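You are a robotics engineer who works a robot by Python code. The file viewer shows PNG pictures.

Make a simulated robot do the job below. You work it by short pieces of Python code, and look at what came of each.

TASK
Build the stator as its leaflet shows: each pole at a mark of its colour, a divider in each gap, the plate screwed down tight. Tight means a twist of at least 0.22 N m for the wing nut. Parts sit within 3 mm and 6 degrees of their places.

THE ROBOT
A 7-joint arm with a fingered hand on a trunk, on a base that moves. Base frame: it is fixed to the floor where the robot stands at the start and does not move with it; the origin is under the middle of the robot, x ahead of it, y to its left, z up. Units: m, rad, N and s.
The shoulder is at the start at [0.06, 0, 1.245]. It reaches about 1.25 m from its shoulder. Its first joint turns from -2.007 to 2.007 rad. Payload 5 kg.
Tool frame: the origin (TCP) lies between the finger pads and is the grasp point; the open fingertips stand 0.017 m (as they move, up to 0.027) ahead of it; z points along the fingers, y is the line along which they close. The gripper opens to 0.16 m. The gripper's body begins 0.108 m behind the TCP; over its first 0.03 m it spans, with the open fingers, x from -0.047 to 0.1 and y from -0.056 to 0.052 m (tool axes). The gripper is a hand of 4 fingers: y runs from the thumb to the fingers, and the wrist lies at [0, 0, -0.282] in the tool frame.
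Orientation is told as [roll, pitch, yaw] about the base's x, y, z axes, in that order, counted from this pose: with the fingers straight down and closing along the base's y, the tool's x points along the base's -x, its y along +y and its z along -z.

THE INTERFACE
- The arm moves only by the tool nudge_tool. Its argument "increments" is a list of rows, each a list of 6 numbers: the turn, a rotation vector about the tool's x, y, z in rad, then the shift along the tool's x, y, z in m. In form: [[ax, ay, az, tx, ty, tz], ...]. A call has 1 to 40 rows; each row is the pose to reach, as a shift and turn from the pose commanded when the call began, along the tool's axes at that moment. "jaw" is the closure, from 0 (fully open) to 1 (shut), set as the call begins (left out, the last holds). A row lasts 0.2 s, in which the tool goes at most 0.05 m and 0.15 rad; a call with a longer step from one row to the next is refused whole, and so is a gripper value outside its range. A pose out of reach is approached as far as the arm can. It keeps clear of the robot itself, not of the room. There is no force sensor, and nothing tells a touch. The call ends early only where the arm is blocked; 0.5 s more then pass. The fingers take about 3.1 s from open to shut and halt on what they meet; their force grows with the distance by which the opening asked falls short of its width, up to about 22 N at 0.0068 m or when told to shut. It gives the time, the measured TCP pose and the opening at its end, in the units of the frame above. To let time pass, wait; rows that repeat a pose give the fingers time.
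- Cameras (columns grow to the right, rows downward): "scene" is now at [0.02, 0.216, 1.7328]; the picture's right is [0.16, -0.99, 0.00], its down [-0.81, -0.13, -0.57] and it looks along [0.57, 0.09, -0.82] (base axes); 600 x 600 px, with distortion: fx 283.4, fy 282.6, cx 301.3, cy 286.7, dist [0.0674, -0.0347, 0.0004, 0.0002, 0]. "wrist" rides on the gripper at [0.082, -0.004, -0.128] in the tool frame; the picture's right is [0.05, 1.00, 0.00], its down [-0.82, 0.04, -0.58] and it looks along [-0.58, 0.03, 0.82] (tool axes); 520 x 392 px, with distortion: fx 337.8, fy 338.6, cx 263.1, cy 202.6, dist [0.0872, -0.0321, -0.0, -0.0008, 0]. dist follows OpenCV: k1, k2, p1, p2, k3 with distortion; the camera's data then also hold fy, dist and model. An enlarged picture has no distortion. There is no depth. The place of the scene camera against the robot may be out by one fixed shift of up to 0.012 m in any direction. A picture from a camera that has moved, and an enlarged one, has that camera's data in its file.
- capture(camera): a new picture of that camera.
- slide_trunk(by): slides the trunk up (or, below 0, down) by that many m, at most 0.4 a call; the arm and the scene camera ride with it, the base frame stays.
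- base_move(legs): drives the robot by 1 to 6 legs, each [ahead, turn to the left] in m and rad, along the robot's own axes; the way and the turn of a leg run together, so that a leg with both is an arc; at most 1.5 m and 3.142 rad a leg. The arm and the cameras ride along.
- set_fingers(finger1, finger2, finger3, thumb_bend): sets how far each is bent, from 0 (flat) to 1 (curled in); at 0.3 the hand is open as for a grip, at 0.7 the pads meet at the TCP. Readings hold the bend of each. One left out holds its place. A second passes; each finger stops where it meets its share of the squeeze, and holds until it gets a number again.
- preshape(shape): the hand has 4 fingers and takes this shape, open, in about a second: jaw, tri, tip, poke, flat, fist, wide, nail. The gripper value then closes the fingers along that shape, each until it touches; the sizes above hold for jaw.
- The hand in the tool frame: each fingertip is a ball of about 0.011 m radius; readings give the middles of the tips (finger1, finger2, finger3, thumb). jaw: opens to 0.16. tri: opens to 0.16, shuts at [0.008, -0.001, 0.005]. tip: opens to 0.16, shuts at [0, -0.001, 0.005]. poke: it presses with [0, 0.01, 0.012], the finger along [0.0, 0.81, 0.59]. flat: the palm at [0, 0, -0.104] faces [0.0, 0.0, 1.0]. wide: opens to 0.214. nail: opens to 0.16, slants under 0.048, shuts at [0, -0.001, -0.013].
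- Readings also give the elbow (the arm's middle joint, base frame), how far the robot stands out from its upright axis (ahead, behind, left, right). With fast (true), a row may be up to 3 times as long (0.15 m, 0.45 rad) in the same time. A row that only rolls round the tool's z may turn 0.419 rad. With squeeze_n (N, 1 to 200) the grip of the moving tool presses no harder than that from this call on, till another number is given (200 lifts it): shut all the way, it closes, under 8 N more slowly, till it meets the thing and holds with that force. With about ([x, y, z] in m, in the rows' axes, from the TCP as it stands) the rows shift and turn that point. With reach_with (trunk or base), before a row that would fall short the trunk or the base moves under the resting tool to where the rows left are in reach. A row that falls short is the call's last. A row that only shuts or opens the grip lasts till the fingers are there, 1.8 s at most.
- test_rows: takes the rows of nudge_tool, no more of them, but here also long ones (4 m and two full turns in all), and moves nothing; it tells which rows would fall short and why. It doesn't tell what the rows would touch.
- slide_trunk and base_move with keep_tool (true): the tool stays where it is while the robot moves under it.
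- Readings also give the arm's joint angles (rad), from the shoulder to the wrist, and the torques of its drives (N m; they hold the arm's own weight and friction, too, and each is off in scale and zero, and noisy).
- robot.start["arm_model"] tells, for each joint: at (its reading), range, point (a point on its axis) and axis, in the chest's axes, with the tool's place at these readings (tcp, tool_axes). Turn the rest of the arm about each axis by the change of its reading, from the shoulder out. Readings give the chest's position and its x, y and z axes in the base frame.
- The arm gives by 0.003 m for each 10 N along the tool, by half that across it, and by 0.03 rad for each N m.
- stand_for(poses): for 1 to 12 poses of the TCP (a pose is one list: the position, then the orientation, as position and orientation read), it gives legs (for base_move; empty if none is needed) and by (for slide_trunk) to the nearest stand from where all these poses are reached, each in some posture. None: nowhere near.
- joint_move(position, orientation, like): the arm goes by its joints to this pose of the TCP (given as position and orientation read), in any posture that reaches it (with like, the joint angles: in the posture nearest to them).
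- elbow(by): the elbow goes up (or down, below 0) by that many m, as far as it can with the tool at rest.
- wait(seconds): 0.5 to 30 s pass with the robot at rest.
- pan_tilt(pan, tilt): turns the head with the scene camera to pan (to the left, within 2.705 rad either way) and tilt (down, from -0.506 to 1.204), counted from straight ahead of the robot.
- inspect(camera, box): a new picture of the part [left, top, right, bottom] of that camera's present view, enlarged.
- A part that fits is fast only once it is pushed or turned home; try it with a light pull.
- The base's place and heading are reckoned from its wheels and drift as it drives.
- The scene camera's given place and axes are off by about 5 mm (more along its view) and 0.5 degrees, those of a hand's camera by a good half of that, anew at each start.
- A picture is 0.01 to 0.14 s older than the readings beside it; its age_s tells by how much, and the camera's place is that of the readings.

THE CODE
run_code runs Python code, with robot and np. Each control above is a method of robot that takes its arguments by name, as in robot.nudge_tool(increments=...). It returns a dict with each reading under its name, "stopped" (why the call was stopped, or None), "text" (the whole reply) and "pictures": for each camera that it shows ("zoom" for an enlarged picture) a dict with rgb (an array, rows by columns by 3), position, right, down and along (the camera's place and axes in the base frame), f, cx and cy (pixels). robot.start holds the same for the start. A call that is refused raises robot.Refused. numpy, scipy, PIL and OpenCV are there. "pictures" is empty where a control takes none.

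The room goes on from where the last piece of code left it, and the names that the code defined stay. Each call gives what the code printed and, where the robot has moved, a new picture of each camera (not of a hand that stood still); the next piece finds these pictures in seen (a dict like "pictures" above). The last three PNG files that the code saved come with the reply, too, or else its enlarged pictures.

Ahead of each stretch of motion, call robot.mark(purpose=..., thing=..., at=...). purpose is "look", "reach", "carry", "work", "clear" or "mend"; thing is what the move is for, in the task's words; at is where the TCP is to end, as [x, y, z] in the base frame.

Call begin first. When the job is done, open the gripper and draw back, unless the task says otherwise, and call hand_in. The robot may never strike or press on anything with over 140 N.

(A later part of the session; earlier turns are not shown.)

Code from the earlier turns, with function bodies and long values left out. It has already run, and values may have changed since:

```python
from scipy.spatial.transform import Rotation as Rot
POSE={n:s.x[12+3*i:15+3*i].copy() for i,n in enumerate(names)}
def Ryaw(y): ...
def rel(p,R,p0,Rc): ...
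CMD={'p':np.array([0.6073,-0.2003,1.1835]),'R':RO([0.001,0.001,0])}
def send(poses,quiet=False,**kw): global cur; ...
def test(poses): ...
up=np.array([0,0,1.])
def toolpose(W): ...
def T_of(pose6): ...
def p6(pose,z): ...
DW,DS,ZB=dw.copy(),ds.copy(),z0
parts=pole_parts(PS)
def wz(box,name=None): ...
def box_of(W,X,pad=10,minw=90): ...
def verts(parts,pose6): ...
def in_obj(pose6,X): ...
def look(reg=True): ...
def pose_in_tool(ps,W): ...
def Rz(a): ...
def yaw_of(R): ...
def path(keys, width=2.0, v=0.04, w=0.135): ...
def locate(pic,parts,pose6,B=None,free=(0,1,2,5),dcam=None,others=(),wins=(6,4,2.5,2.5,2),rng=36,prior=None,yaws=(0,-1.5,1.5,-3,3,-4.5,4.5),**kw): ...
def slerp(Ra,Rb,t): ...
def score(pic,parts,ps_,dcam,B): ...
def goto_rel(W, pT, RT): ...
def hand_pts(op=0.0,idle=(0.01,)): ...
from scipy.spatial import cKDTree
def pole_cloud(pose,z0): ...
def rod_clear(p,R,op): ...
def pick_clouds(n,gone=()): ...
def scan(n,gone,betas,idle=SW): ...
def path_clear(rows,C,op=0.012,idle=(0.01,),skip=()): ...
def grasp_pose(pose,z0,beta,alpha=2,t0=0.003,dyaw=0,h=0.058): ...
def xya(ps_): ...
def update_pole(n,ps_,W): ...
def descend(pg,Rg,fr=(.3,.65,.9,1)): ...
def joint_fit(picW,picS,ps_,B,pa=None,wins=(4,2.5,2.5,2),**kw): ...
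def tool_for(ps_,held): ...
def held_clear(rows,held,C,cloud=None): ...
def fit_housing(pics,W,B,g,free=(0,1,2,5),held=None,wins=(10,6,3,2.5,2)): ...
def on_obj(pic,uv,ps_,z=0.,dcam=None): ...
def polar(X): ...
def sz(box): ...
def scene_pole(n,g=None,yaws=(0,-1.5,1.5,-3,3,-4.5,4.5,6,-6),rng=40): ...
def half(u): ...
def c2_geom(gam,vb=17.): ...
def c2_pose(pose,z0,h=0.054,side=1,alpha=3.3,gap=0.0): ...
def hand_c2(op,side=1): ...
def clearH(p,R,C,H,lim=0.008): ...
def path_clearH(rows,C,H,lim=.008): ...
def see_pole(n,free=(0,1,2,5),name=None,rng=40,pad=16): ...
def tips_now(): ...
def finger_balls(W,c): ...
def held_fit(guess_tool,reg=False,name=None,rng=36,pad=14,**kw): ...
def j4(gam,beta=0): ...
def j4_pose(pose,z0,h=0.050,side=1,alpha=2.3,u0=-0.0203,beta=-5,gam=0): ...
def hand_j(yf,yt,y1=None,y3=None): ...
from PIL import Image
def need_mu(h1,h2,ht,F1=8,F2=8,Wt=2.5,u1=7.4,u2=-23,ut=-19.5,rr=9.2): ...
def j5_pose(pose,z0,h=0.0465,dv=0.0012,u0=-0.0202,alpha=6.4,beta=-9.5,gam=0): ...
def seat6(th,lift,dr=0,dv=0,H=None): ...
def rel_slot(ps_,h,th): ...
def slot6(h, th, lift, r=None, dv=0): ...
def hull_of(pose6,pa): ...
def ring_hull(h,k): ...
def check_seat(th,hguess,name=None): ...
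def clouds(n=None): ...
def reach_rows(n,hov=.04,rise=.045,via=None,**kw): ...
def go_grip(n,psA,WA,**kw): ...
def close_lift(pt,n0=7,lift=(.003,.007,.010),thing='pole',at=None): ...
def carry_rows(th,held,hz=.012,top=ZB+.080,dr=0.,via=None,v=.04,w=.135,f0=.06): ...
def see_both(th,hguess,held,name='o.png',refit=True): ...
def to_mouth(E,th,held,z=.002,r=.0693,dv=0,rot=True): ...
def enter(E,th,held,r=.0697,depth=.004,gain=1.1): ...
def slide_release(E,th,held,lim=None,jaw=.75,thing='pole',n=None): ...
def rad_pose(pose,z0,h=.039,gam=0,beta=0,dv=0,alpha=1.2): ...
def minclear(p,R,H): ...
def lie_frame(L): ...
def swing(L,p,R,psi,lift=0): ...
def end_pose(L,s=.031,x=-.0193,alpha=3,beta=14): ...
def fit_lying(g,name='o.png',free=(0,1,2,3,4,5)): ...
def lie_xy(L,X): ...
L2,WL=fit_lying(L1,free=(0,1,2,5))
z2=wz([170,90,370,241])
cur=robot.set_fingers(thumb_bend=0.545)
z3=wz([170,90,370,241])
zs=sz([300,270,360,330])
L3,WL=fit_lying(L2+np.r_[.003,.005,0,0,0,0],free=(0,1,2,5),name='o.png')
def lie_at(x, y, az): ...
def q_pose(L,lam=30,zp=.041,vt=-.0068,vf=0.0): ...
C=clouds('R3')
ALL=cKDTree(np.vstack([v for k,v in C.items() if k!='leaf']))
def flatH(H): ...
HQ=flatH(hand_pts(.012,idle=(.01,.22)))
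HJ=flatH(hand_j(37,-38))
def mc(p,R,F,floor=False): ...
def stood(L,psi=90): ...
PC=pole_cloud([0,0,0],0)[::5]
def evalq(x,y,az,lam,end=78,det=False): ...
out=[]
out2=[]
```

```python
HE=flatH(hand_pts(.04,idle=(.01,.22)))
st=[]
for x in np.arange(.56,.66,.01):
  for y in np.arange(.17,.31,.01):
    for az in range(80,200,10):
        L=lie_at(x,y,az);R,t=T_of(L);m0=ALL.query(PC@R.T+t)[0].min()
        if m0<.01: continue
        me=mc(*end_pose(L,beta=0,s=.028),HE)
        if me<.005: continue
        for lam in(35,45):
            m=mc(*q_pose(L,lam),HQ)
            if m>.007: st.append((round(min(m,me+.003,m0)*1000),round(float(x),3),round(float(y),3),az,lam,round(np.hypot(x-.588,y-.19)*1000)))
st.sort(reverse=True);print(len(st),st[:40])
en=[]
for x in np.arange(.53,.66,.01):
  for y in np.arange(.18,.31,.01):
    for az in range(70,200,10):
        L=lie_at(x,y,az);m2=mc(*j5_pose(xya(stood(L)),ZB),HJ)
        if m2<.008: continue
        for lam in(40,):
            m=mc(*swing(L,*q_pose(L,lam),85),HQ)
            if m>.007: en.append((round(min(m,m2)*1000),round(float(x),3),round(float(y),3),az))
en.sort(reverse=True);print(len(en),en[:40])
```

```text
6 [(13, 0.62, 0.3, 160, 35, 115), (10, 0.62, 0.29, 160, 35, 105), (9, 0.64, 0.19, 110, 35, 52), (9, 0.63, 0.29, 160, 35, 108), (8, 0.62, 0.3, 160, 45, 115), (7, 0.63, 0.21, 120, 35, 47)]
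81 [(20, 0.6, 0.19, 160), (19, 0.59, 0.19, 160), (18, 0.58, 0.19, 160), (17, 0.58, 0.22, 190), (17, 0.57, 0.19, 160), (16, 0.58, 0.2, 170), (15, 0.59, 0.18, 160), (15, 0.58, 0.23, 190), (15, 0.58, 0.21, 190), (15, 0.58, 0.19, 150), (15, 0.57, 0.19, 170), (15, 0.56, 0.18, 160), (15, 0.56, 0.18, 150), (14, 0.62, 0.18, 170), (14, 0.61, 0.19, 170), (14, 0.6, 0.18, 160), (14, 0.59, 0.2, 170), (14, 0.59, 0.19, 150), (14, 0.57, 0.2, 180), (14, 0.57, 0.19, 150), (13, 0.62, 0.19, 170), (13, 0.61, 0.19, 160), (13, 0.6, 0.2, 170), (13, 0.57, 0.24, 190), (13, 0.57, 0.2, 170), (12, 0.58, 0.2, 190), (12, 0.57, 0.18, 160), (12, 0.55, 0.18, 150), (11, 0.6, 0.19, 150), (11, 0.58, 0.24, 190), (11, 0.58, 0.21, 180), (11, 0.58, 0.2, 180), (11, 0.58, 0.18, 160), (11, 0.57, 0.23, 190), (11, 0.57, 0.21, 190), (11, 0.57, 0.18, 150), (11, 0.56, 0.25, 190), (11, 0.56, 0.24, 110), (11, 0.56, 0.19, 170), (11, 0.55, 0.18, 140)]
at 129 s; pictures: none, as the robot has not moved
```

```python
from scipy.optimize import differential_evolution
import time
def thin(F,k=2): return F[0][::k],F[1][::k]
HQ2=HQ;HEo=flatH(hand_pts(.046,idle=(.01,.22)));HQo=flatH(hand_pts(.030,idle=(.01,)))
def qpath(v,fs):
    x,y,az,lam,dx,dy,da,be=v;out=[]
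    for f in fs:
        L=lie_at(x+dx*f,y+dy*f,az+da*f);out.append((L,swing(L,*q_pose(L,lam),84*f)))
    return out
def evalv(v,det=False):
    x,y,az,lam,dx,dy,da,be=v;L=lie_at(x,y,az);R,t=T_of(L)
    m={'pole':ALL.query(PC@R.T+t)[0].min(),'end':mc(*end_pose(L,beta=be,s=.028),HEo)+.003,'qopen':mc(*q_pose(L,lam),HQo)}
    P=qpath(v,(0,.2,.45,.7,1))
    for i,(L_,g) in enumerate(P): m['q%d'%i]=mc(*g,HQ2)
    m['qrel']=mc(*P[-1][1],HQo);m['j']=mc(*j5_pose(xya(stood(P[-1][0])),ZB),HJ)
    if det: return {k:round(a*1000) for k,a in m.items()}
    return -min(m.values())+.02*np.hypot(x-.588,y-.19)+.03*np.hypot(dx,dy)+.00003*abs(da)+.00002*abs(az-140)
t0_=time.time();res2=[]
for seed,bx in enumerate([[(.56,.68),(.16,.32),(80,200)],[(.60,.68),(.16,.24),(90,140)],[(.58,.66),(.25,.32),(130,200)]]):
    r_=differential_evolution(evalv,bx+[(22,58),(-.05,.05),(-.06,.06),(-50,50),(-20,20)],popsize=7,maxiter=28,seed=seed,polish=False,tol=0);res2.append(r_.x)
    print(np.round(r_.x,3).tolist(),evalv(r_.x,True),round(time.time()-t0_))
    if time.time()-t0_>70: break
```

```text
[0.612, 0.2, 118.484, 30.156, -0.022, 0.001, 23.81, -0.317] {'pole': 33, 'end': 6, 'qopen': 11, 'q0': 0, 'q1': 20, 'q2': 3, 'q3': 1, 'q4': 6, 'qrel': 6, 'j': 15} 26
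[0.62, 0.225, 128.494, 32.79, -0.032, -0.006, -0.915, -3.538] {'pole': 45, 'end': 3, 'qopen': 11, 'q0': 5, 'q1': 6, 'q2': 8, 'q3': 6, 'q4': 6, 'qrel': 4, 'j': 2} 50
[0.601, 0.266, 151.392, 28.106, 0.004, -0.06, 18.598, -10.781] {'pole': 50, 'end': 5, 'qopen': 5, 'q0': 1, 'q1': 7, 'q2': 18, 'q3': 23, 'q4': 3, 'qrel': 3, 'j': 5} 76
at 129 s; pictures: none, as the robot has not moved
```

```python
def qj_pose(L,lam=20,zp=.0288,vt=-.0071,vf=-.0013,shift=0):
    p,R=q_pose(L,lam,zp,vt,vf);return p+R[:,1]*shift,R
LC=L3.copy();LC[:3]+=CMD['p']-toolpose(WL)[0];LC[2]+=ZB-lie_frame(LC)[0][2]
g=qj_pose(LC);tipsQ=np.array([[30,22,6],[0,32,6],[-30,22,6],[0,-34,4.4]])/1000
print(np.round(in_obj(LC,tipsQ@g[1].T+g[0])*1000,1),lie_xy(LC,tipsQ@g[1].T+g[0]),np.degrees(yaw_of(g[1])))
def hj2(*a):
    H=hand_j(*a);P,r=H['thumb'];H['thumb2']=(P[P[:,2]<-.04],.019);return H
for sh in(0,-.003):
    g=qj_pose(LC,shift=sh);print('open',sh,path_clearH([(g[0]+up*d,g[1]) for d in(0,.01,.02,.035,.05)],C,hj2(39,-41),.015))
g=qj_pose(LC);cL=T_of(LC)[0]@np.array([-.015,0,.0])+LC[:3]
def qswing(g,L,psi,da,d=(0,0),lift=0,end=71):
    p,R=swing(L,*g,psi,lift);f=psi/end;G=Rz(np.radians(da*f));c=T_of(L)[0]@np.array([-.015,0,.0])+L[:3];return c+G@(p-c)+np.r_[d[0]*f,d[1]*f,0],G@R
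for da in(0,10,20,30):
  for d in((0,0),(-.01,-.01),(0,-.02)):
    rows=[qswing(g,LC,a,da,d) for a in(0,12,24,36,48,60,71)]
    S_=stood(LC);p_,R_=qswing((LC[:3],T_of(LC)[0]),LC,90,da*71/90,(d[0]*71/90,d[1]*71/90));S_=np.r_[p_,Rot.from_matrix(R_).as_rotvec()]
    print(da,d,{k:v for k,v in path_clearH(rows,C,hj2(32,-34,22,22),.015).items()},'rel',clearH(*rows[-1],C,hj2(42,-44),.012),'J',round(mc(*j5_pose(xya(S_),ZB),HJ)*1000))
```

```text
[[  6.2   8.5  56.8]
 [ 17.1  -1.1  28.7]
 [  8.  -12.    0.5]
 [-48.7  -7.1  28.8]] [[  1.5  15.1  56.8]
 [  8.8  27.6  28.7]
 [ -3.3  35.1   0.5]
 [-55.5  12.5  28.8]] 50.62039853175256
open 0 {'f2/Y1': (2.8, 0), 'f1/Y1': (3.1, 1)}
open -0.003 {'f2/Y1': (5.2, 0), 'f1/Y1': (5.8, 1)}
0 (0, 0) {'f2/Y1': (7.2, 0), 'thumb/B2': (-8.1, 5), 'f1/Y1': (12.9, 2), 'thumb2/B2': (-14.3, 5), 'f3/Y3': (3.1, 6), 'palm/Y3': (6.2, 6)} rel {'thumb/B2': -9.0, 'f3/Y3': 4.6, 'palm/Y3': 6.2, 'thumb2/B2': -14.2} J 15
0 (-0.01, -0.01) {'f2/Y1': (7.2, 0), 'thumb/B2': (-10.5, 6), 'f1/Y1': (12.1, 2), 'thumb2/B2': (-16.7, 6), 'f3/Y3': (10.6, 6), 'palm/Y3': (7.1, 6)} rel {'thumb/B2': -12.1, 'f3/Y3': 11.1, 'palm/Y3': 7.1, 'thumb2/B2': -18.3} J 14
0 (0, -0.02) {'f2/Y1': (7.2, 0), 'thumb/B2': (-11.9, 6), 'thumb2/B2': (-17.9, 6), 'f3/Y3': (6.3, 6), 'palm/Y3': (7.4, 6)} rel {'thumb/B2': -12.1, 'f3/Y3': 7.2, 'palm/Y3': 7.4, 'thumb2/B2': -18.3} J 2
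10 (0, 0) {'f2/Y1': (7.2, 0), 'thumb/B2': (-4.4, 4), 'f1/Y1': (14.9, 1), 'thumb2/B2': (-10.6, 4), 'palm/Y3': (3.9, 6)} rel {'thumb/B2': -3.5, 'palm/Y3': 3.9, 'thumb2/B2': -3.9} J 23
10 (-0.01, -0.01) {'f2/Y1': (7.2, 0), 'thumb/B2': (-5.0, 5), 'thumb2/B2': (-11.2, 5), 'f1/Y1': (14.8, 2), 'palm/Y3': (4.3, 6)} rel {'thumb/B2': -5.1, 'palm/Y3': 4.3, 'thumb2/B2': -11.1} J 22
10 (0, -0.02) {'f2/Y1': (7.2, 0), 'thumb/B2': (-11.8, 6), 'thumb2/B2': (-16.5, 6), 'palm/Y3': (5.5, 6)} rel {'thumb/B2': -11.8, 'palm/Y3': 5.5, 'thumb2/B2': -17.9} J 8
20 (0, 0) {'f2/Y1': (7.2, 0), 'thumb/B2': (-4.4, 4), 'thumb2/B2': (-10.6, 4), 'palm/Y3': (2.2, 6)} rel {'thumb/B2': 6.9, 'palm/Y3': 2.2, 'thumb2/B2': 8.2} J 26
20 (-0.01, -0.01) {'f2/Y1': (7.2, 0), 'thumb/B2': (-2.1, 4), 'thumb2/B2': (-8.3, 4), 'palm/Y3': (2.2, 6)} rel {'thumb/B2': 2.5, 'palm/Y3': 2.2, 'thumb2/B2': -1.4} J 31
20 (0, -0.02) {'f2/Y1': (7.2, 0), 'thumb/B2': (-9.8, 5), 'thumb2/B2': (-14.7, 5), 'palm/Y3': (3.9, 6)} rel {'thumb/B2': -9.5, 'palm/Y3': 3.9, 'thumb2/B2': -7.9} J 17
30 (0, 0) {'f2/Y1': (7.2, 0), 'thumb/B2': (-4.4, 2), 'thumb2/B2': (-10.6, 2), 'palm/Y3': (0.6, 6)} rel {'palm/Y3': 0.6} J 22
30 (-0.01, -0.01) {'f2/Y1': (7.2, 0), 'thumb/B2': (-3.0, 2), 'thumb2/B2': (-9.2, 2), 'palm/Y3': (0.5, 6)} rel {'f1/Y1': 10.9, 'palm/Y3': 0.5, 'thumb2/B2': 11.2} J 35
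30 (0, -0.02) {'f2/Y1': (7.2, 0), 'thumb/B2': (-7.5, 4), 'thumb2/B2': (-13.0, 4), 'palm/Y3': (2.2, 6)} rel {'thumb/B2': -0.9, 'palm/Y3': 2.2, 'thumb2/B2': 2.7} J 28
at 129 s; pictures: none, as the robot has not moved
```

```python
def flat2(H):
    return np.vstack([v[0] for v in H.values()]),np.concatenate([np.full(len(v[0]),v[1]) for v in H.values()])
FQ=flat2(hj2(32,-34,22,22));FR=flat2(hj2(42,-44));RL,tL=T_of(LC);cL=RL@np.array([-.015,0,.0])+tL
def qs2(g,psi,v,lift=0,end=71):
    da,dx,dy,e1,e2,e3=v;p,R=swing(LC,*g,psi,lift);f=min(psi/end,1);G=Rz(np.radians(da*f**e3));return cL+G@(p-cL)+np.r_[dx*f**e1,dy*f**e2,0],G@R
g=qj_pose(LC,shift=-.002)
def ev2(v,det=False):
    m={}
    for a in(10,20,30,40,50,60,71):
        p,R=qs2((tL,RL),a,v);m[a]=min(mc(*qs2(g,a,v),FQ),ALL.query(PC@R.T+p)[0].min())
    m['rel']=mc(*qs2(g,71,v),FR);p,R=qs2((tL,RL),90,v);m['j']=mc(*j5_pose(xya(np.r_[p,Rot.from_matrix(R).as_rotvec()]),ZB),HJ)
    if det: return {k:round(a*1000) for k,a in m.items()}
    return -min(min(m.values()),.014)+.03*np.hypot(v[1],v[2])+.00002*abs(v[0])
r_=differential_evolution(ev2,[(-30,60),(-.06,.02),(-.02,.09),(.5,2),(.5,2),(.5,2)],popsize=8,maxiter=45,seed=1,polish=False,tol=0)
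print(np.round(r_.x,3).tolist(),ev2(r_.x,True));VQ=r_.x
```

```text
[-20.134, -0.026, 0.045, 1.94, 1.899, 0.762] {10: 9, 20: 5, 30: 5, 40: 5, 50: 6, 60: 7, 71: 5, 'rel': 5, 'j': 20}
at 129 s; pictures: none, as the robot has not moved
```

```python
def qs3(g,psi,da,dx,dy,lift=0):
    p,R=swing(LC,*g,psi,lift);G=Rz(np.radians(da));return cL+G@(p-cL)+np.r_[dx,dy,0],G@R
FQt=thin(FQ,2);PCt=PC[::3]
def cl3(psi,da,dx,dy):
    p,R=qs3((tL,RL),psi,da,dx,dy);return min(mc(*qs3(g,psi,da,dx,dy),FQt),ALL.query(PCt@R.T+p)[0].min())
PSI=[0,12,24,36,48,60,71];DA=np.arange(-40,61,10);DX=np.arange(-.05,.051,.0125);DY=np.arange(-.025,.101,.0125)
t0_=time.time();GR=np.array([[[[cl3(a,b,c,d) for d in DY] for c in DX] for b in DA] for a in PSI]);print(time.time()-t0_,GR.shape)
from scipy.ndimage import label
for thr in(.016,.014,.012,.010,.009,.008,.007):
    M=GR>=thr;M[0,4,4,2]=True;lab,_=label(M,structure=np.ones((3,3,3,3)));l0=lab[0,4,4,2];e=np.argwhere(lab[-1]==l0)
    print(thr,len(e),[(int(DA[i]),round(float(DX[j]),3),round(float(DY[k]),3),round(GR[-1,i,j,k]*1000)) for i,j,k in sorted(e,key=lambda a:-GR[-1,a[0],a[1],a[2]])[:8]])
```

```text
7.868289470672607 (7, 11, 9, 11)
0.016 0 []
0.014 0 []
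0.012 3 [(-40, -0.0, -0.025, 13), (30, 0.037, 0.013, 13), (20, 0.012, 0.025, 12)]
0.01 8 [(-40, -0.0, -0.025, 13), (30, 0.037, 0.013, 13), (20, 0.012, 0.025, 12), (-40, -0.013, -0.025, 12), (40, 0.037, 0.013, 11), (40, 0.05, 0.013, 11), (20, 0.025, 0.013, 10), (10, 0.012, 0.025, 10)]
0.009 11 [(-40, -0.0, -0.025, 13), (30, 0.037, 0.013, 13), (20, 0.012, 0.025, 12), (-40, -0.013, -0.025, 12), (40, 0.037, 0.013, 11), (40, 0.05, 0.013, 11), (20, 0.025, 0.013, 10), (10, 0.012, 0.025, 10)]
0.008 20 [(-40, -0.0, -0.025, 13), (30, 0.037, 0.013, 13), (20, 0.012, 0.025, 12), (-40, -0.013, -0.025, 12), (40, 0.037, 0.013, 11), (40, 0.05, 0.013, 11), (20, 0.025, 0.013, 10), (10, 0.012, 0.025, 10)]
0.007 40 [(-40, -0.0, -0.025, 13), (30, 0.037, 0.013, 13), (20, 0.012, 0.025, 12), (-40, -0.013, -0.025, 12), (40, 0.037, 0.013, 11), (40, 0.05, 0.013, 11), (20, 0.025, 0.013, 10), (10, 0.012, 0.025, 10)]
at 129 s; pictures: none, as the robot has not moved
```

```python
from scipy.interpolate import PchipInterpolator
def curve(v):
    K=np.array([[0,0,0,0],[v[0],*v[1:4]],[45,*v[4:7]],[71,*v[7:10]]]);return PchipInterpolator([0,1,2,3],K)
TS=np.linspace(.25,3,12)
def ev3(v,det=False):
    c=curve(v)(TS);m=[cl3(*k) for k in c];m.append(mc(*qs3(g,*c[-1]),FR));p,R=qs3((tL,RL),90,*c[-1][1:]);m.append(mc(*j5_pose(xya(np.r_[p,Rot.from_matrix(R).as_rotvec()]),ZB),HJ))
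    if det: return np.round(np.array(m)*1000).tolist()
    dd=np.diff(np.vstack([np.zeros(4),c]),axis=0)
    return -min(min(m),.012)-.1*np.mean(np.minimum(m,.014))+.03*np.linalg.norm(dd[:,2:],axis=1).sum()+.00002*np.abs(dd[:,1]).sum()
bx=[(2,25),(-20,30),(-.01,.04),(0,.06),(-10,40),(-.02,.04),(0,.06),(0,45),(-.01,.045),(0,.05)]
t0_=time.time();r_=differential_evolution(ev3,bx,popsize=6,maxiter=60,seed=1,polish=False,tol=0,mutation=(.4,.8));VQ=r_.x
print(time.time()-t0_,np.round(VQ,3).tolist(),ev3(VQ,True))
for k in curve(VQ)(TS): print(np.round(k,3),clearH(*qs3(g,*k),C,hj2(32,-34,22,22),.013))
```

```text
65.06090497970581 [12.895, -11.142, 0.007, 0.0, -9.945, -0.017, 0.037, 0.423, -0.002, 0.04] [13.0, 10.0, 8.0, 9.0, 9.0, 8.0, 14.0, 15.0, 11.0, 11.0, 16.0, 8.0, 8.0, 8.0]
[ 1.615 -4.175  0.004  0.   ] {'f2/Y1': 12.4}
[ 4.559 -7.735  0.006  0.   ] {'f1/Y1': 10.2}
[  8.447 -10.212   0.006   0.   ] {'f1/Y1': 7.6}
[ 12.895 -11.142   0.007   0.   ] {'f1/Y1': 8.6}
[ 19.152 -11.055   0.003   0.006] {'f1/Y1': 8.3, 'thumb2/B2': 9.0}
[ 27.656 -10.812  -0.005   0.018] {'f1/Y1': 11.4, 'thumb2/B2': 7.8}
[ 36.806 -10.434  -0.014   0.03 ] {}
[45.    -9.945 -0.017  0.037] {}
[52.027 -8.724 -0.016  0.038] {'thumb2/B2': 10.5}
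[58.723 -6.362 -0.014  0.039] {'thumb2/B2': 10.8}
[65.057 -3.199 -0.009  0.04 ] {}
[71.     0.423 -0.002  0.04 ] {'palm/B3': 8.8, 'palm/Y3': 7.9}
at 129 s; pictures: none, as the robot has not moved
```

```python
robot.mark(purpose='mend',thing='red pole',at=[float(v) for v in g[0]])
p0_=CMD['p'].copy();R0_=CMD['R'].copy();y0=yaw_of(R0_);Ru=Ryaw(y0+np.radians(12));ptop=np.r_[g[0][:2]+[.004,.004],ZB+.118]
rows=path([(p0_+up*.03+np.r_[.002,.003,0],slerp(R0_,Ru,.25),.02),(ptop,Ru,.03)],width=1.5)
C2=dict(C);C2['R3']=pole_cloud([0,0,0],0)@RL.T+tL
print(len(rows),path_clearH(rows,C2,hand_pts(.023,idle=(.01,.22)),.012),clearH(ptop,Ru,C2,hand_j(91,-93),.03))
y1=yaw_of(Ru);y2=y1+(yaw_of(g[1])-y1)%(2*np.pi);print(np.degrees([y0,y1,y2]))
n=int(np.ceil((y2-y1-.3)/.36));roll=[(ptop,Ryaw(y1+(y2-.3-y1)*(i/n))) for i in range(1,n+1)]
print(path_clearH(roll,C2,hand_j(91,-93),.03))
send(rows,quiet=True);cur=robot.preshape(shape='jaw');print(cur['fingertips'],cur['text'].split('joints allow')[1][:50])
```

```text
8 {} {}
[-215.168  -203.168    50.6204]
{}
Traceback (most recent call last):
  File "code139", line 10, in <module>
    send(rows,quiet=True);cur=robot.preshape(shape='jaw');print(cur['fingertips'],cur['text'].split('joints allow')[1][:50])
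                                                                                  ~~~~~~~~~~~~~~~~~~~~~~~~~~~~~~~~~^^^
IndexError: list index out of range
at 132 s; pictures: scene, wrist
```

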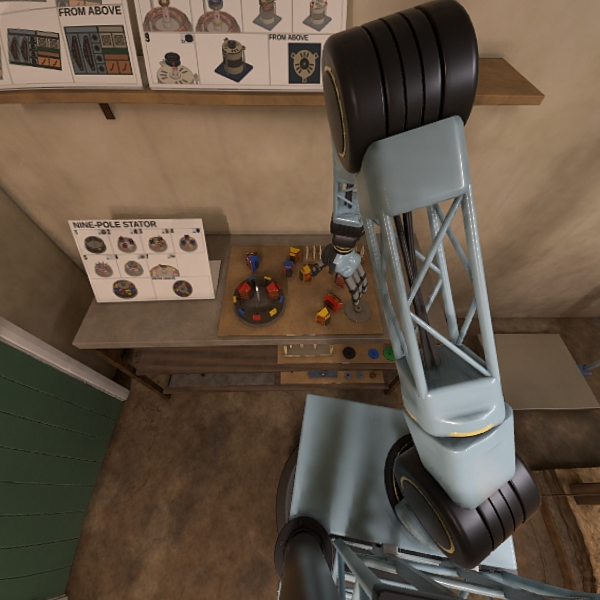

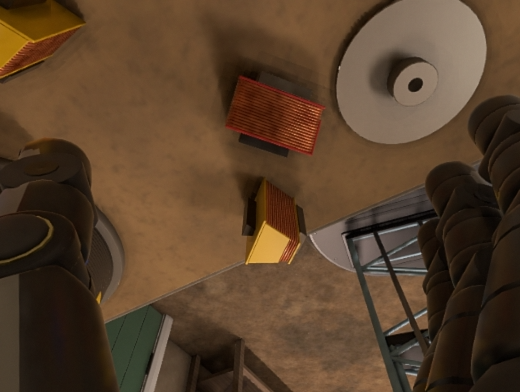

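```python
print(cur['text']);ph=g[0]+up*.045
sv=(CMD['p'].copy(),CMD['R'].copy());CMD['p'],CMD['R']=roll[-1];tail=path([(ph,g[1],.02)],width=1.5);CMD['p'],CMD['R']=sv
rows=roll+tail; print(len(rows),path_clearH(tail,C2,hj2(45,-47),.015))
rr=[[float(v) for v in rel(p,R,CMD['p'],CMD['R'])] for p,R in rows];print(np.round(rr,2)[:,:3].tolist())
print(test(rows))
```

```text
time_s: 131.9
position: [0.5953, 0.1925, 0.9522]
orientation: [-0.004, 0.002, 2.738]
opening: 0.1597
shape: jaw
bend: [0.3, 0.32, 0.3, 0.3]
fingertips: [[0.0297, 0.0907, 0.006], [0.0004, 0.0871, 0.0078], [-0.03, 0.0904, 0.0064], [-0.0003, -0.0897, 0.0057]]
joint angles: [-0.653, 0.654, -0.379, 2.065, 0.487, 0.504, 1.888]
joint torques: [-0.36, -33.4, -3.07, -8.34, -0.07, 0.09, 0.11]
elbow: [0.333, 0.1905, 1.6178]
trunk travel left (down, up): [-0.6, 0.39]
robot x, y, heading: [-0.0028, -0.0018, -0.003]
stands out: [0.699, 0.31, 0.35, 0.35]
chest position: [0.0004, 0.0004, 1.2445]
chest axes: [[1.0, -0.0001, -0.0001], [0.0001, 1.0, -0.0002], [0.0001, 0.0002, 1.0]]
head pan, tilt: [0.159, 0.96]
18 {'f1/Y1': (6.2, 5)}
[[-0.0, 0.0, -0.34], [-0.0, 0.0, -0.69], [-0.0, -0.0, -1.03], [-0.0, -0.0, -1.38], [-0.0, -0.0, -1.72], [-0.0, -0.0, -2.06], [-0.0, -0.0, -2.41], [-0.0, -0.0, -2.75], [-0.0, -0.0, -3.1], [0.0, 0.0, 2.84], [0.0, 0.0, 2.5], [-0.0, 0.0, 2.15], [0.02, -0.04, 2.13], [0.06, -0.13, 2.08], [0.09, -0.24, 2.02], [0.12, -0.34, 1.95], [0.14, -0.44, 1.89], [0.15, -0.48, 1.87]]
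would fall short: row 10, 11, 12, 13, 14, 15 (row 10: joint 7 at its end (1 is at the shoulder); short by 0.001 m and 1.065 rad; another posture of the arm reaches the last pose; with reach_with the robot looks for a place from which the rows are in reach)
at 132 s; pictures: scene, wrist
```

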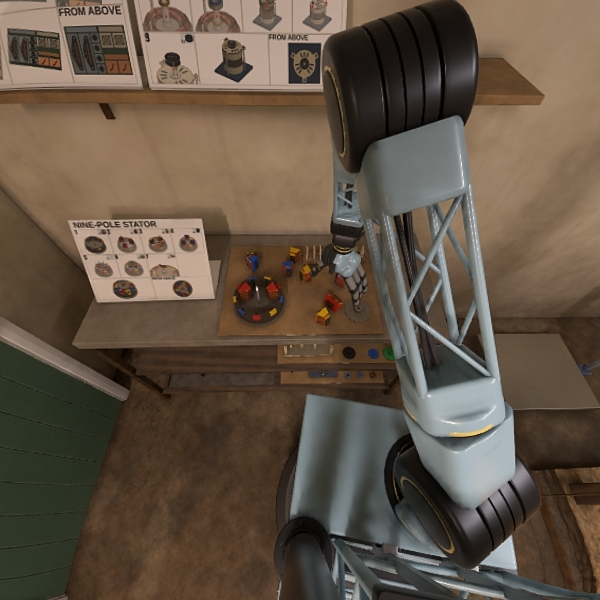

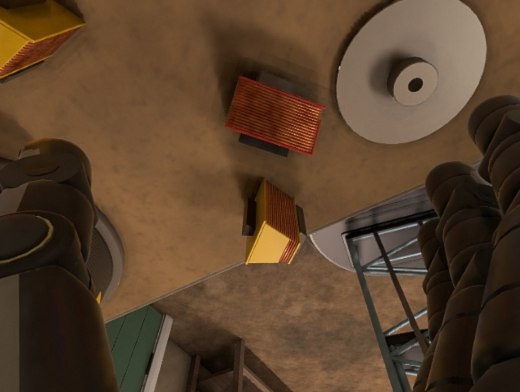

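```python
def torows(poses):
    rows=[[float(v) for v in rel(p,R,CMD['p'],CMD['R'])] for p,R in poses];prev=np.zeros(3)
    for row in rows:
        v=np.array(row[:3]);n=np.linalg.norm(v)
        if n>1e-6:
            alt=v*(n-2*np.pi)/n
            if np.linalg.norm(alt-prev)<np.linalg.norm(v-prev): v=alt
        row[:3]=[float(a) for a in v];prev=v
    return rows
def test(poses): return robot.test_rows(increments=torows(poses))['text'].split('\nfingertips')[0]
print(test(rows+[g]+[qs3(g,*k) for k in curve(VQ)(TS)]))
print(robot.start['arm_model'] if False else [j['range'] for j in robot.start['arm_model']['joints']] if 'joints' in robot.start['arm_model'] else robot.start['arm_model'])
```

```text
every row is in reach
{'at': [0.64787, 0.31468, 0.35395, 1.92004, -0.13334, 0.92939, -1.80083], 'range': [[-1.95477, 1.95477], [-0.31416, 2.70526], [-2.56563, 2.56563], [0.03491, 2.56563], [-2.86234, 2.86234], [-2.00713, 2.00713], [-3.00197, 3.00197]], 'point': [[0.0599, 0.0, -0.0999], [0.0599, 0.0, 0.0001], [0.0969, -0.028, 0.1425], [0.2229, -0.1045, 0.4622], [0.3616, -0.1428, 0.4083], [0.6061, -0.1999, 0.2209], [0.6061, -0.1998, 0.1509]], 'axis': [[0.0001, 0.0, -1.0], [0.6035, 0.7974, 0.0], [0.2467, -0.1868, 0.9509], [0.3032, 0.9469, 0.1073], [0.7804, -0.1821, -0.5982], [0.2278, 0.9737, 0.0008], [0.0004, 0.0008, -1.0]], 'slides': [False, False, False, False, False, False, False], 'tcp': [0.6062, -0.1997, -0.0608], 'tool_axes': [[-1.0, -0.0001, -0.0004], [-0.0001, 1.0, 0.0008], [0.0004, 0.0008, -1.0]]}
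at 132 s; pictures: scene, wrist
```

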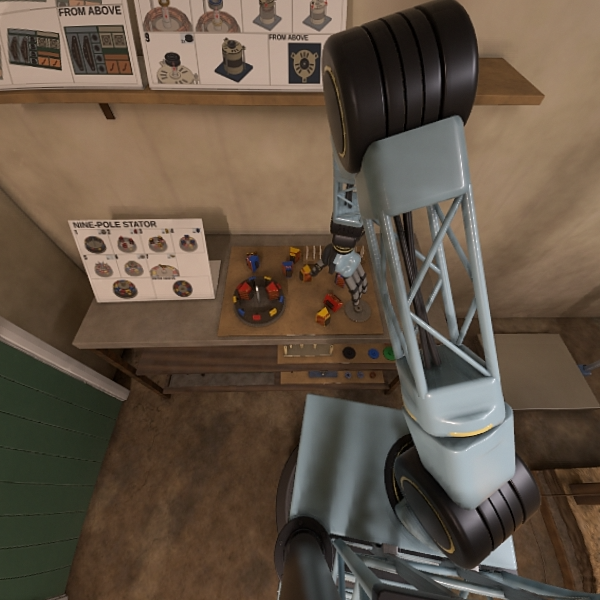

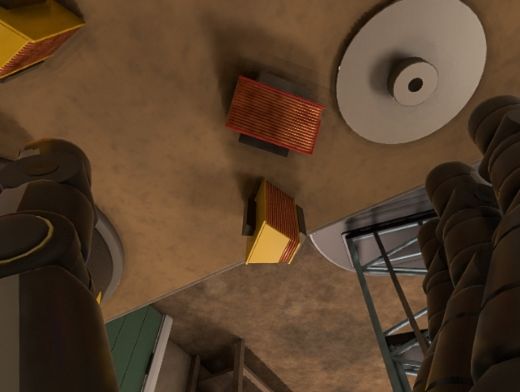

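```python
send(rows,jaw=.645);print(cur['fingertips'])
L4,WL=fit_lying(LC,free=(0,1,2,5));print(lie_frame(L4),toolpose(WL)[0]-CMD['p'])
Image.fromarray(WL['rgb']).resize((1040,784),Image.LANCZOS).save('w.png')
```

```text
t 136.0 stop None pos [0.5922, 0.1849, 0.9026] ori [ 15.53 -19.31  45.55] open 0.0576 
 meas-cmd mm [ 1.  -1.7 -0.3] rot deg [-0.03  0.15  0.21] 
 tips [-0.0004, 0.0392, 0.0063] [0.0002, -0.0421, 0.0035] q [0.555, 0.953, 0.827, 2.152, -0.859, 0.286, -1.581] tau [-0.63, -32.41, 10.99, -4.43, 0.19, -0.56, 0.21] elbow [0.4377, -0.1939, 1.5106] chest z 1.2461
[[0.0297, 0.0393, 0.0057], [-0.0004, 0.0392, 0.0063], [-0.0296, 0.0378, 0.0074], [0.0002, -0.0421, 0.0035]]
[0.5949 0.2165 0.8545] [ 0.317 -0.949  0.001] 180 0.15 1.0 low -0.8 
 tips [[35.1, -33.3, 51.7], [36.1, -42.9, 23.2], [35.7, -52.1, -5.4], [-44.9, -51.0, 23.1]]
(array([0.5895, 0.221 , 0.8334]), array([-0.7655,  0.6435,  0.    ]), array([-0.6435, -0.7655,  0.    ])) [ 0.0021 -0.0012 -0.0004]
at 136 s; pictures: scene, wrist, o.png, w.png
```

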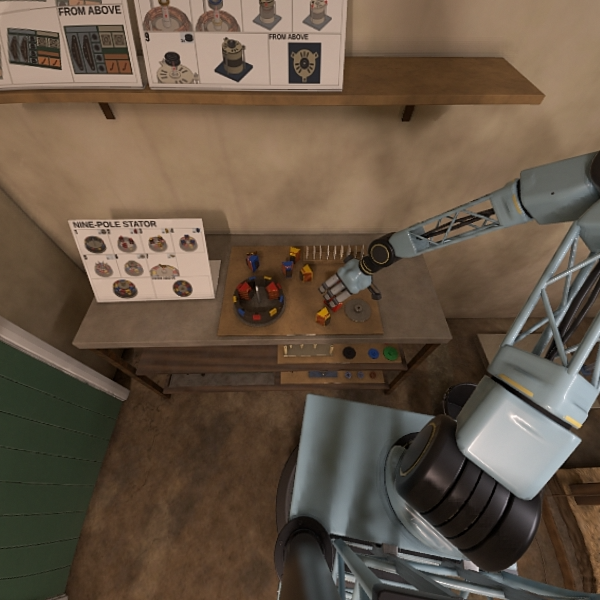

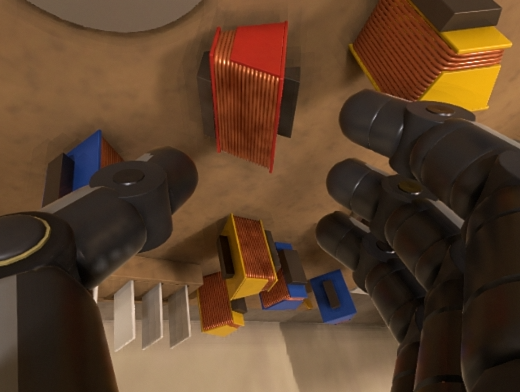

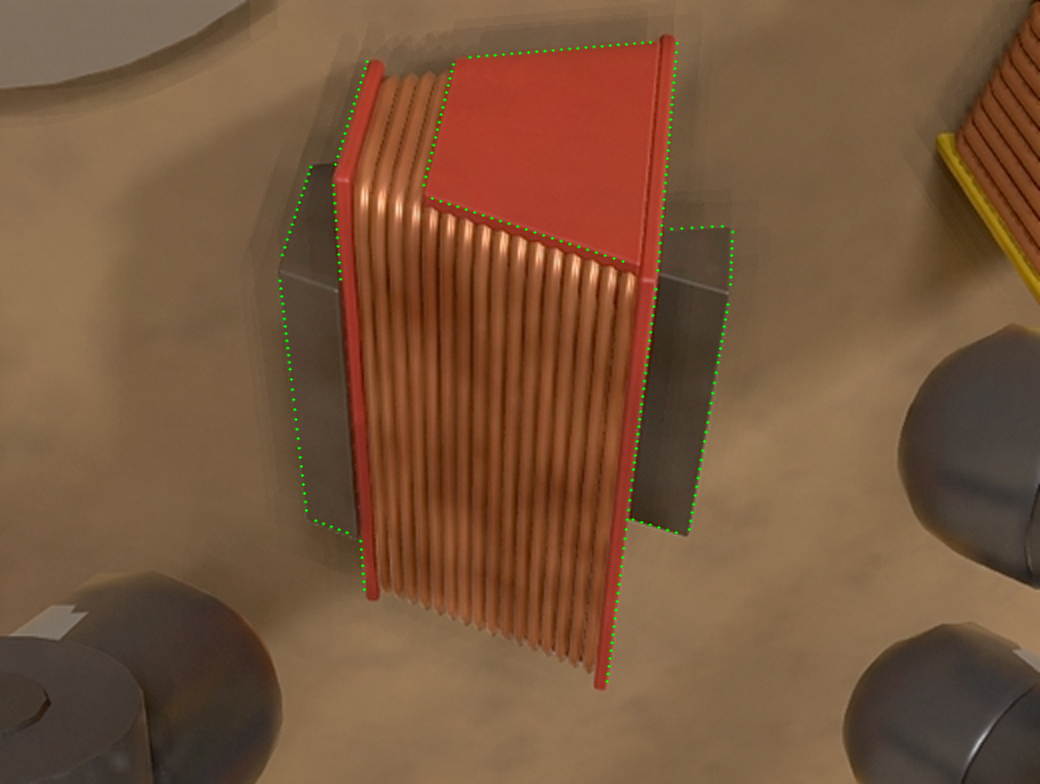

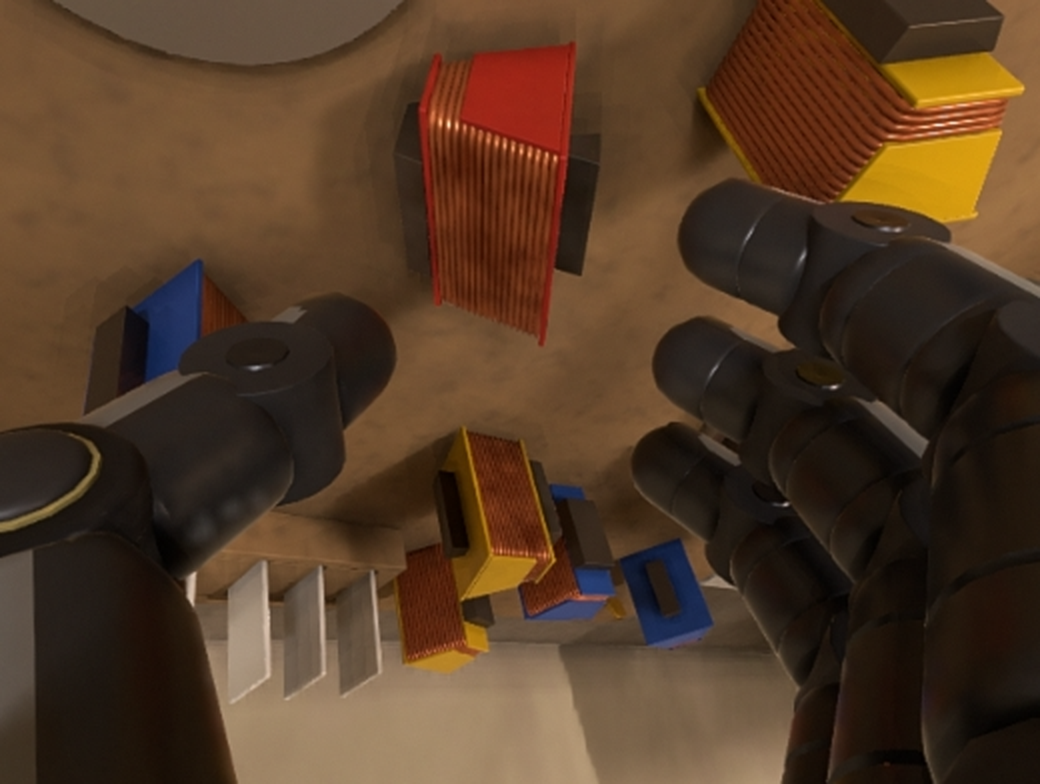

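```python
B=finger_balls(WL,cur);sh={}
for n in('Y1','Y3','B2'):
    g_=p6(POSE[n],ZB);g_[:2]+=[0,-.002];pic=wz(box_of(WL,verts(parts,g_),pad=14))
    try:
        ps_,info=locate(pic,parts,g_,B,free=(0,1,5),rng=40,others=[]);sh[n]=ps_[:2]-POSE[n][:2];print(n,np.round(sh[n]*1000,1),round(np.degrees(ps_[5]-POSE[n][2]),1),info['n'],info['med'],round(score(pic,parts,ps_,DW,B),2))
    except Exception as e: print(n,e)
print(np.round((L4[:3]-LC[:3])*1000,1))
```

```text
Y1 [ 1.6 -2.9] -0.6 103 0.15 0.46
Y3 [ 2.3 -2.9] 0.3 204 0.15 0.74
B2 [ 1.3 -3.3] -0.6 62 0.07 0.82
[-1.7 -5.4  0. ]
at 136 s; pictures: 433_zoom.png, 434_zoom.png, 435_zoom.png
```

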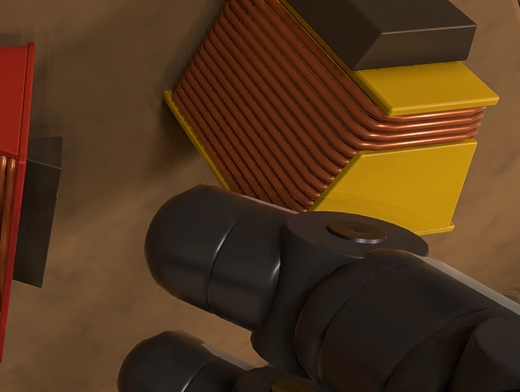

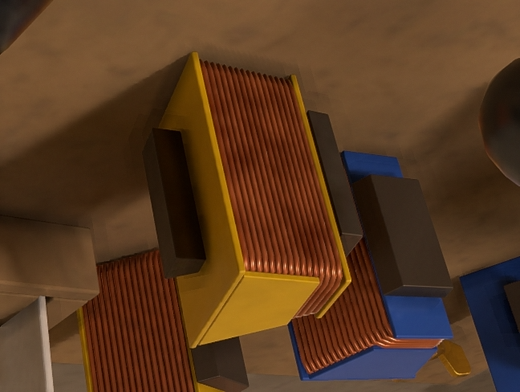

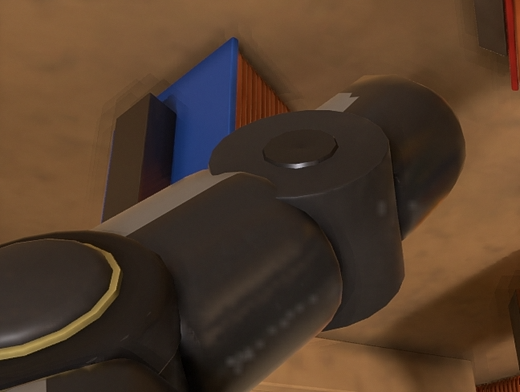

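```python
pT,RT=qj_pose(L4,vt=-.0069,vf=-.0008,shift=-.002);pg,Rg=goto_rel(WL,pT,RT)
OFF=np.array([.0017,-.003,0]);print(path_clearH([(pT-OFF+up*d,RT) for d in(0,.01,.02,.035)],C,hj2(39,-42),.012))
send(descend(pg,Rg,fr=(.25,.55,.8,.94,1)));print(cur['fingertips'])
L5,WL=fit_lying(L4,free=(0,1,2,5));p_,R_=toolpose(WL);print(lie_frame(L5)[0],lie_xy(L5,tips_now()@R_.T+p_))
print(np.round(in_obj(pose_in_tool(L5,WL),tipsQ)*1000,1))
```

```text
{'f2/Y1': (1.4, 0), 'f1/Y1': (4.6, 1)}
t 137.4 stop None pos [0.5886, 0.182, 0.8616] ori [ 14.5  -19.82  45.38] open 0.0571 
 meas-cmd mm [ 1.4 -0.5  3.6] rot deg [-0.18 -0.64  0.11] 
 tips [0.0006, 0.0382, 0.0059] [-0.0002, -0.0397, 0.0028] q [0.457, 0.969, 0.689, 2.154, -0.915, 0.166, -1.534] tau [-1.32, -30.24, 7.56, -0.32, 0.24, 0.23, 0.34] elbow [0.4558, -0.1673, 1.5004] chest z 1.2462
[[0.0297, 0.0393, 0.0057], [0.0006, 0.0382, 0.0059], [-0.0296, 0.0378, 0.0074], [-0.0002, -0.0397, 0.0028]]
[0.5936 0.2175 0.855 ] [ 0.317 -0.949  0.001] 158 0.16 1.0 low -0.4 
 tips [[22.3, 7.7, 56.5], [22.3, -2.5, 28.3], [22.9, -11.4, -0.4], [-55.1, -12.0, 28.7]]
[0.5882 0.222  0.8338] [[ 16.6  20.9  56.5]
 [ 13.3  30.6  28.2]
 [ 11.1  39.2  -0.4]
 [-63.1  15.1  28.7]]
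[[  5.1   6.5  56.3]
 [ 16.1  -2.9  28.2]
 [  7.3 -14.   -0.1]
 [-49.5 -10.   28.2]]
at 137 s; pictures: scene, wrist, o.png
```

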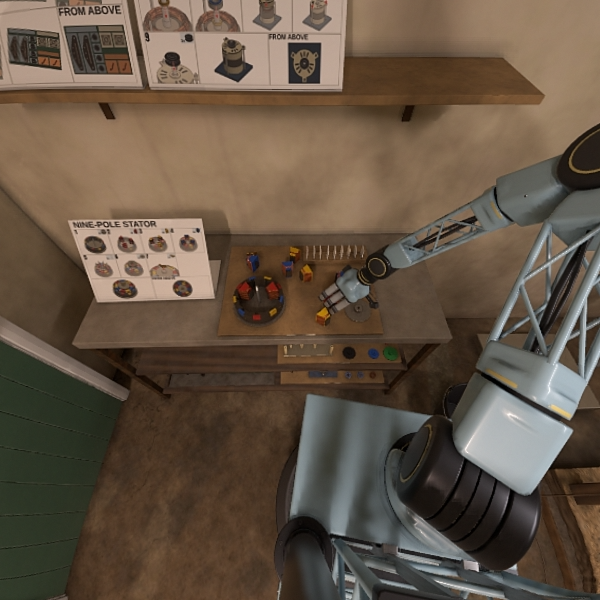

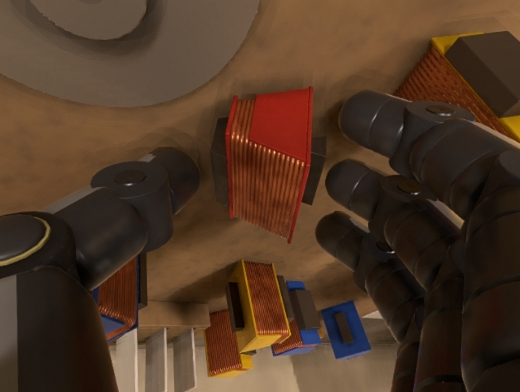

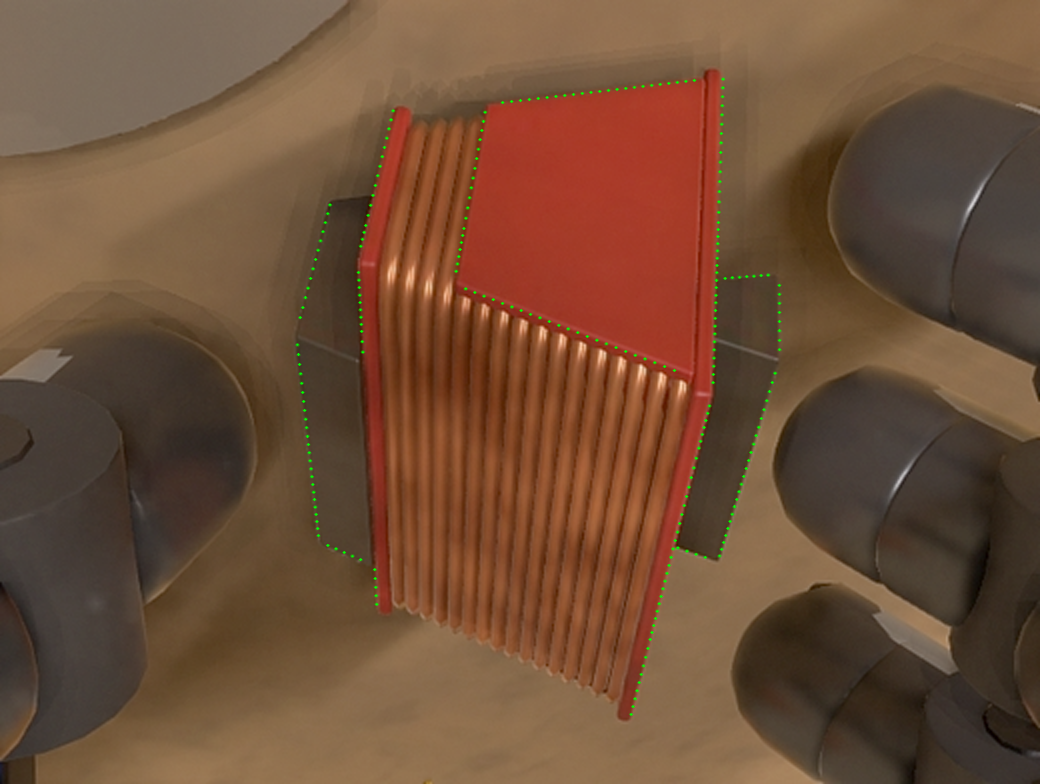

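```python
pg=CMD['p']+up*.0015;Rg=CMD['R'].copy()
send([(pg,Rg)]*6,jaw=1.0,squeeze_n=17);print(cur['fingertips'])
L6_,WL=fit_lying(L5);p_,R_=toolpose(WL);print(lie_frame(L6_)[0],lie_xy(L6_,tips_now()@R_.T+p_))
```

```text
t 139.1 stop None pos [0.5858, 0.1826, 0.8605] ori [ 14.78 -19.48  45.15] open 0.0402 
 meas-cmd mm [-1.4  0.1  1. ] rot deg [-0.23 -0.2  -0.03] 
 tips [-0.0002, 0.0331, 0.006] [-0.0011, -0.0347, 0.0027] q [0.466, 0.976, 0.698, 2.154, -0.913, 0.175, -1.539] tau [1.67, -31.97, 9.19, -4.06, 0.1, -0.37, 0.04] elbow [0.4553, -0.1673, 1.4996] chest z 1.2461
[[0.0297, 0.025, 0.0057], [-0.0002, 0.0331, 0.006], [-0.03, 0.023, 0.0061], [-0.0011, -0.0347, 0.0027]]
[0.5933 0.2179 0.8541] [ 0.314 -0.949  0.019] 136 0.14 0.99 low -0.9 
 tips [[10.2, 8.0, 57.6], [19.1, -1.9, 29.6], [9.8, -13.4, 1.5], [-48.3, -10.0, 30.7]]
[0.5877 0.222  0.833 ] [[  5.2  17.8  57.3]
 [ 10.6  29.5  29. ]
 [ -1.8  37.    0.8]
 [-56.   16.1  30.4]]
at 139 s; pictures: scene, wrist, o.png
```

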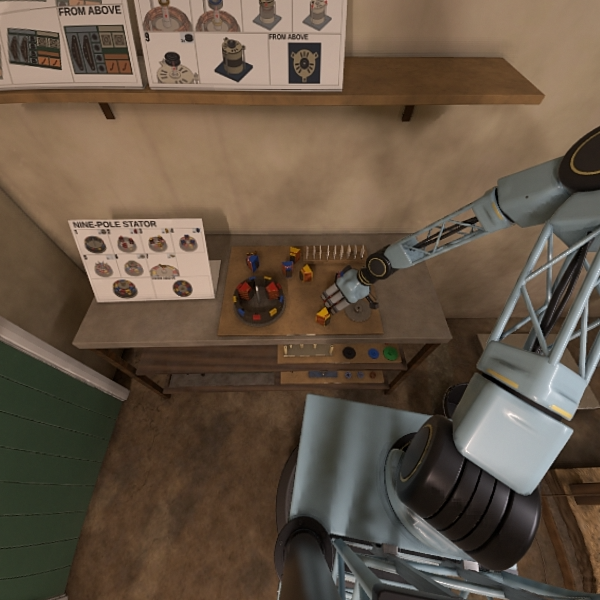

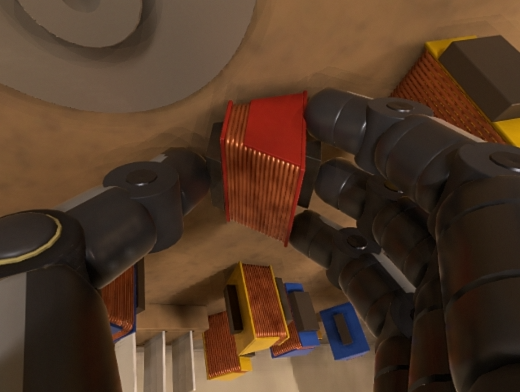

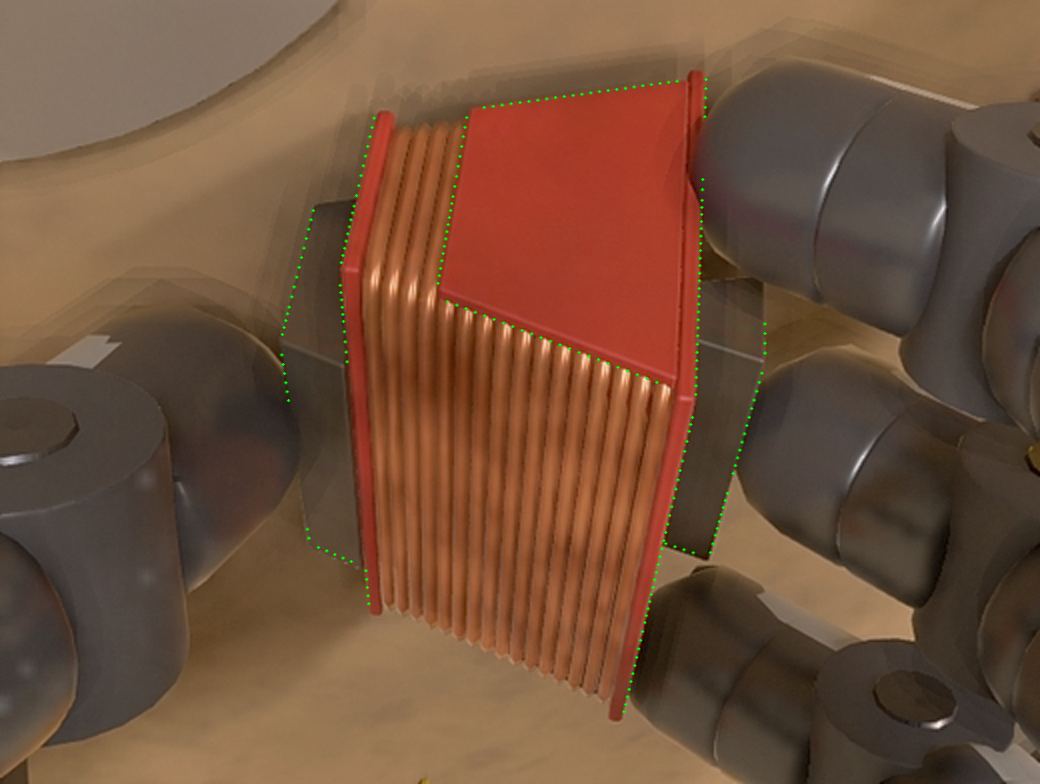

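```python
Lf,WL=fit_lying(L5,free=(0,1,2,5));HELDQ=pose_in_tool(Lf,WL);p_,R_=toolpose(WL)
LC=Lf.copy();LC[:3]-=OFF;dz=ZB-lie_frame(LC)[0][2];LC[2]+=dz;g=(p_-OFF+up*dz,R_);RL,tL=T_of(LC);cL=RL@np.array([-.015,0,.0])+tL
print(dz,g[0]-CMD['p'])
from scipy.optimize import minimize
t0_=time.time();best=None
for s0 in(VQ,np.array([14,-8,.012,.006,-2,-.006,.034,16,.010,.028])):
    sc=np.array([10,10,.01,.01,10,.01,.01,10,.01,.01])
    r_=minimize(lambda x:ev3(np.r_[np.clip(x[0]*10,3,30),(x*sc)[1:]]),s0/sc,method='Nelder-Mead',options=dict(maxfev=650,initial_simplex=np.vstack([s0/sc,s0/sc+np.eye(10)*.5])))
    v=r_.x*sc;v[0]=np.clip(v[0],3,30);print(round(r_.fun,4),np.round(v,3).tolist(),ev3(v,True),round(time.time()-t0_))
    if best is None or r_.fun<best[0]: best=(r_.fun,v)
VQ=best[1]
```

```text
[0.5933 0.218  0.8549] [ 0.317 -0.949  0.001] 138 0.15 1.0 low -0.4 
 tips [[9.6, 7.7, 57.9], [18.5, -1.7, 29.6], [9.4, -12.6, 1.4], [-48.8, -10.0, 30.5]]
-0.0004420967051596003 [-0.0033  0.0038 -0.0001]
-0.0071 [17.203, -10.711, 0.01, -0.003, -11.247, -0.011, 0.027, -1.956, 0.001, 0.042] [9.0, 11.0, 9.0, 10.0, 9.0, 9.0, 12.0, 14.0, 10.0, 9.0, 16.0, 9.0, 9.0, 9.0] 14
-0.0066 [15.702, -13.025, 0.015, -0.004, -17.327, -0.005, 0.05, 17.547, 0.015, 0.023] [10.0, 12.0, 10.0, 12.0, 10.0, 11.0, 19.0, 20.0, 15.0, 16.0, 19.0, 11.0, 10.0, 10.0] 27
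at 142 s; pictures: o.png
```

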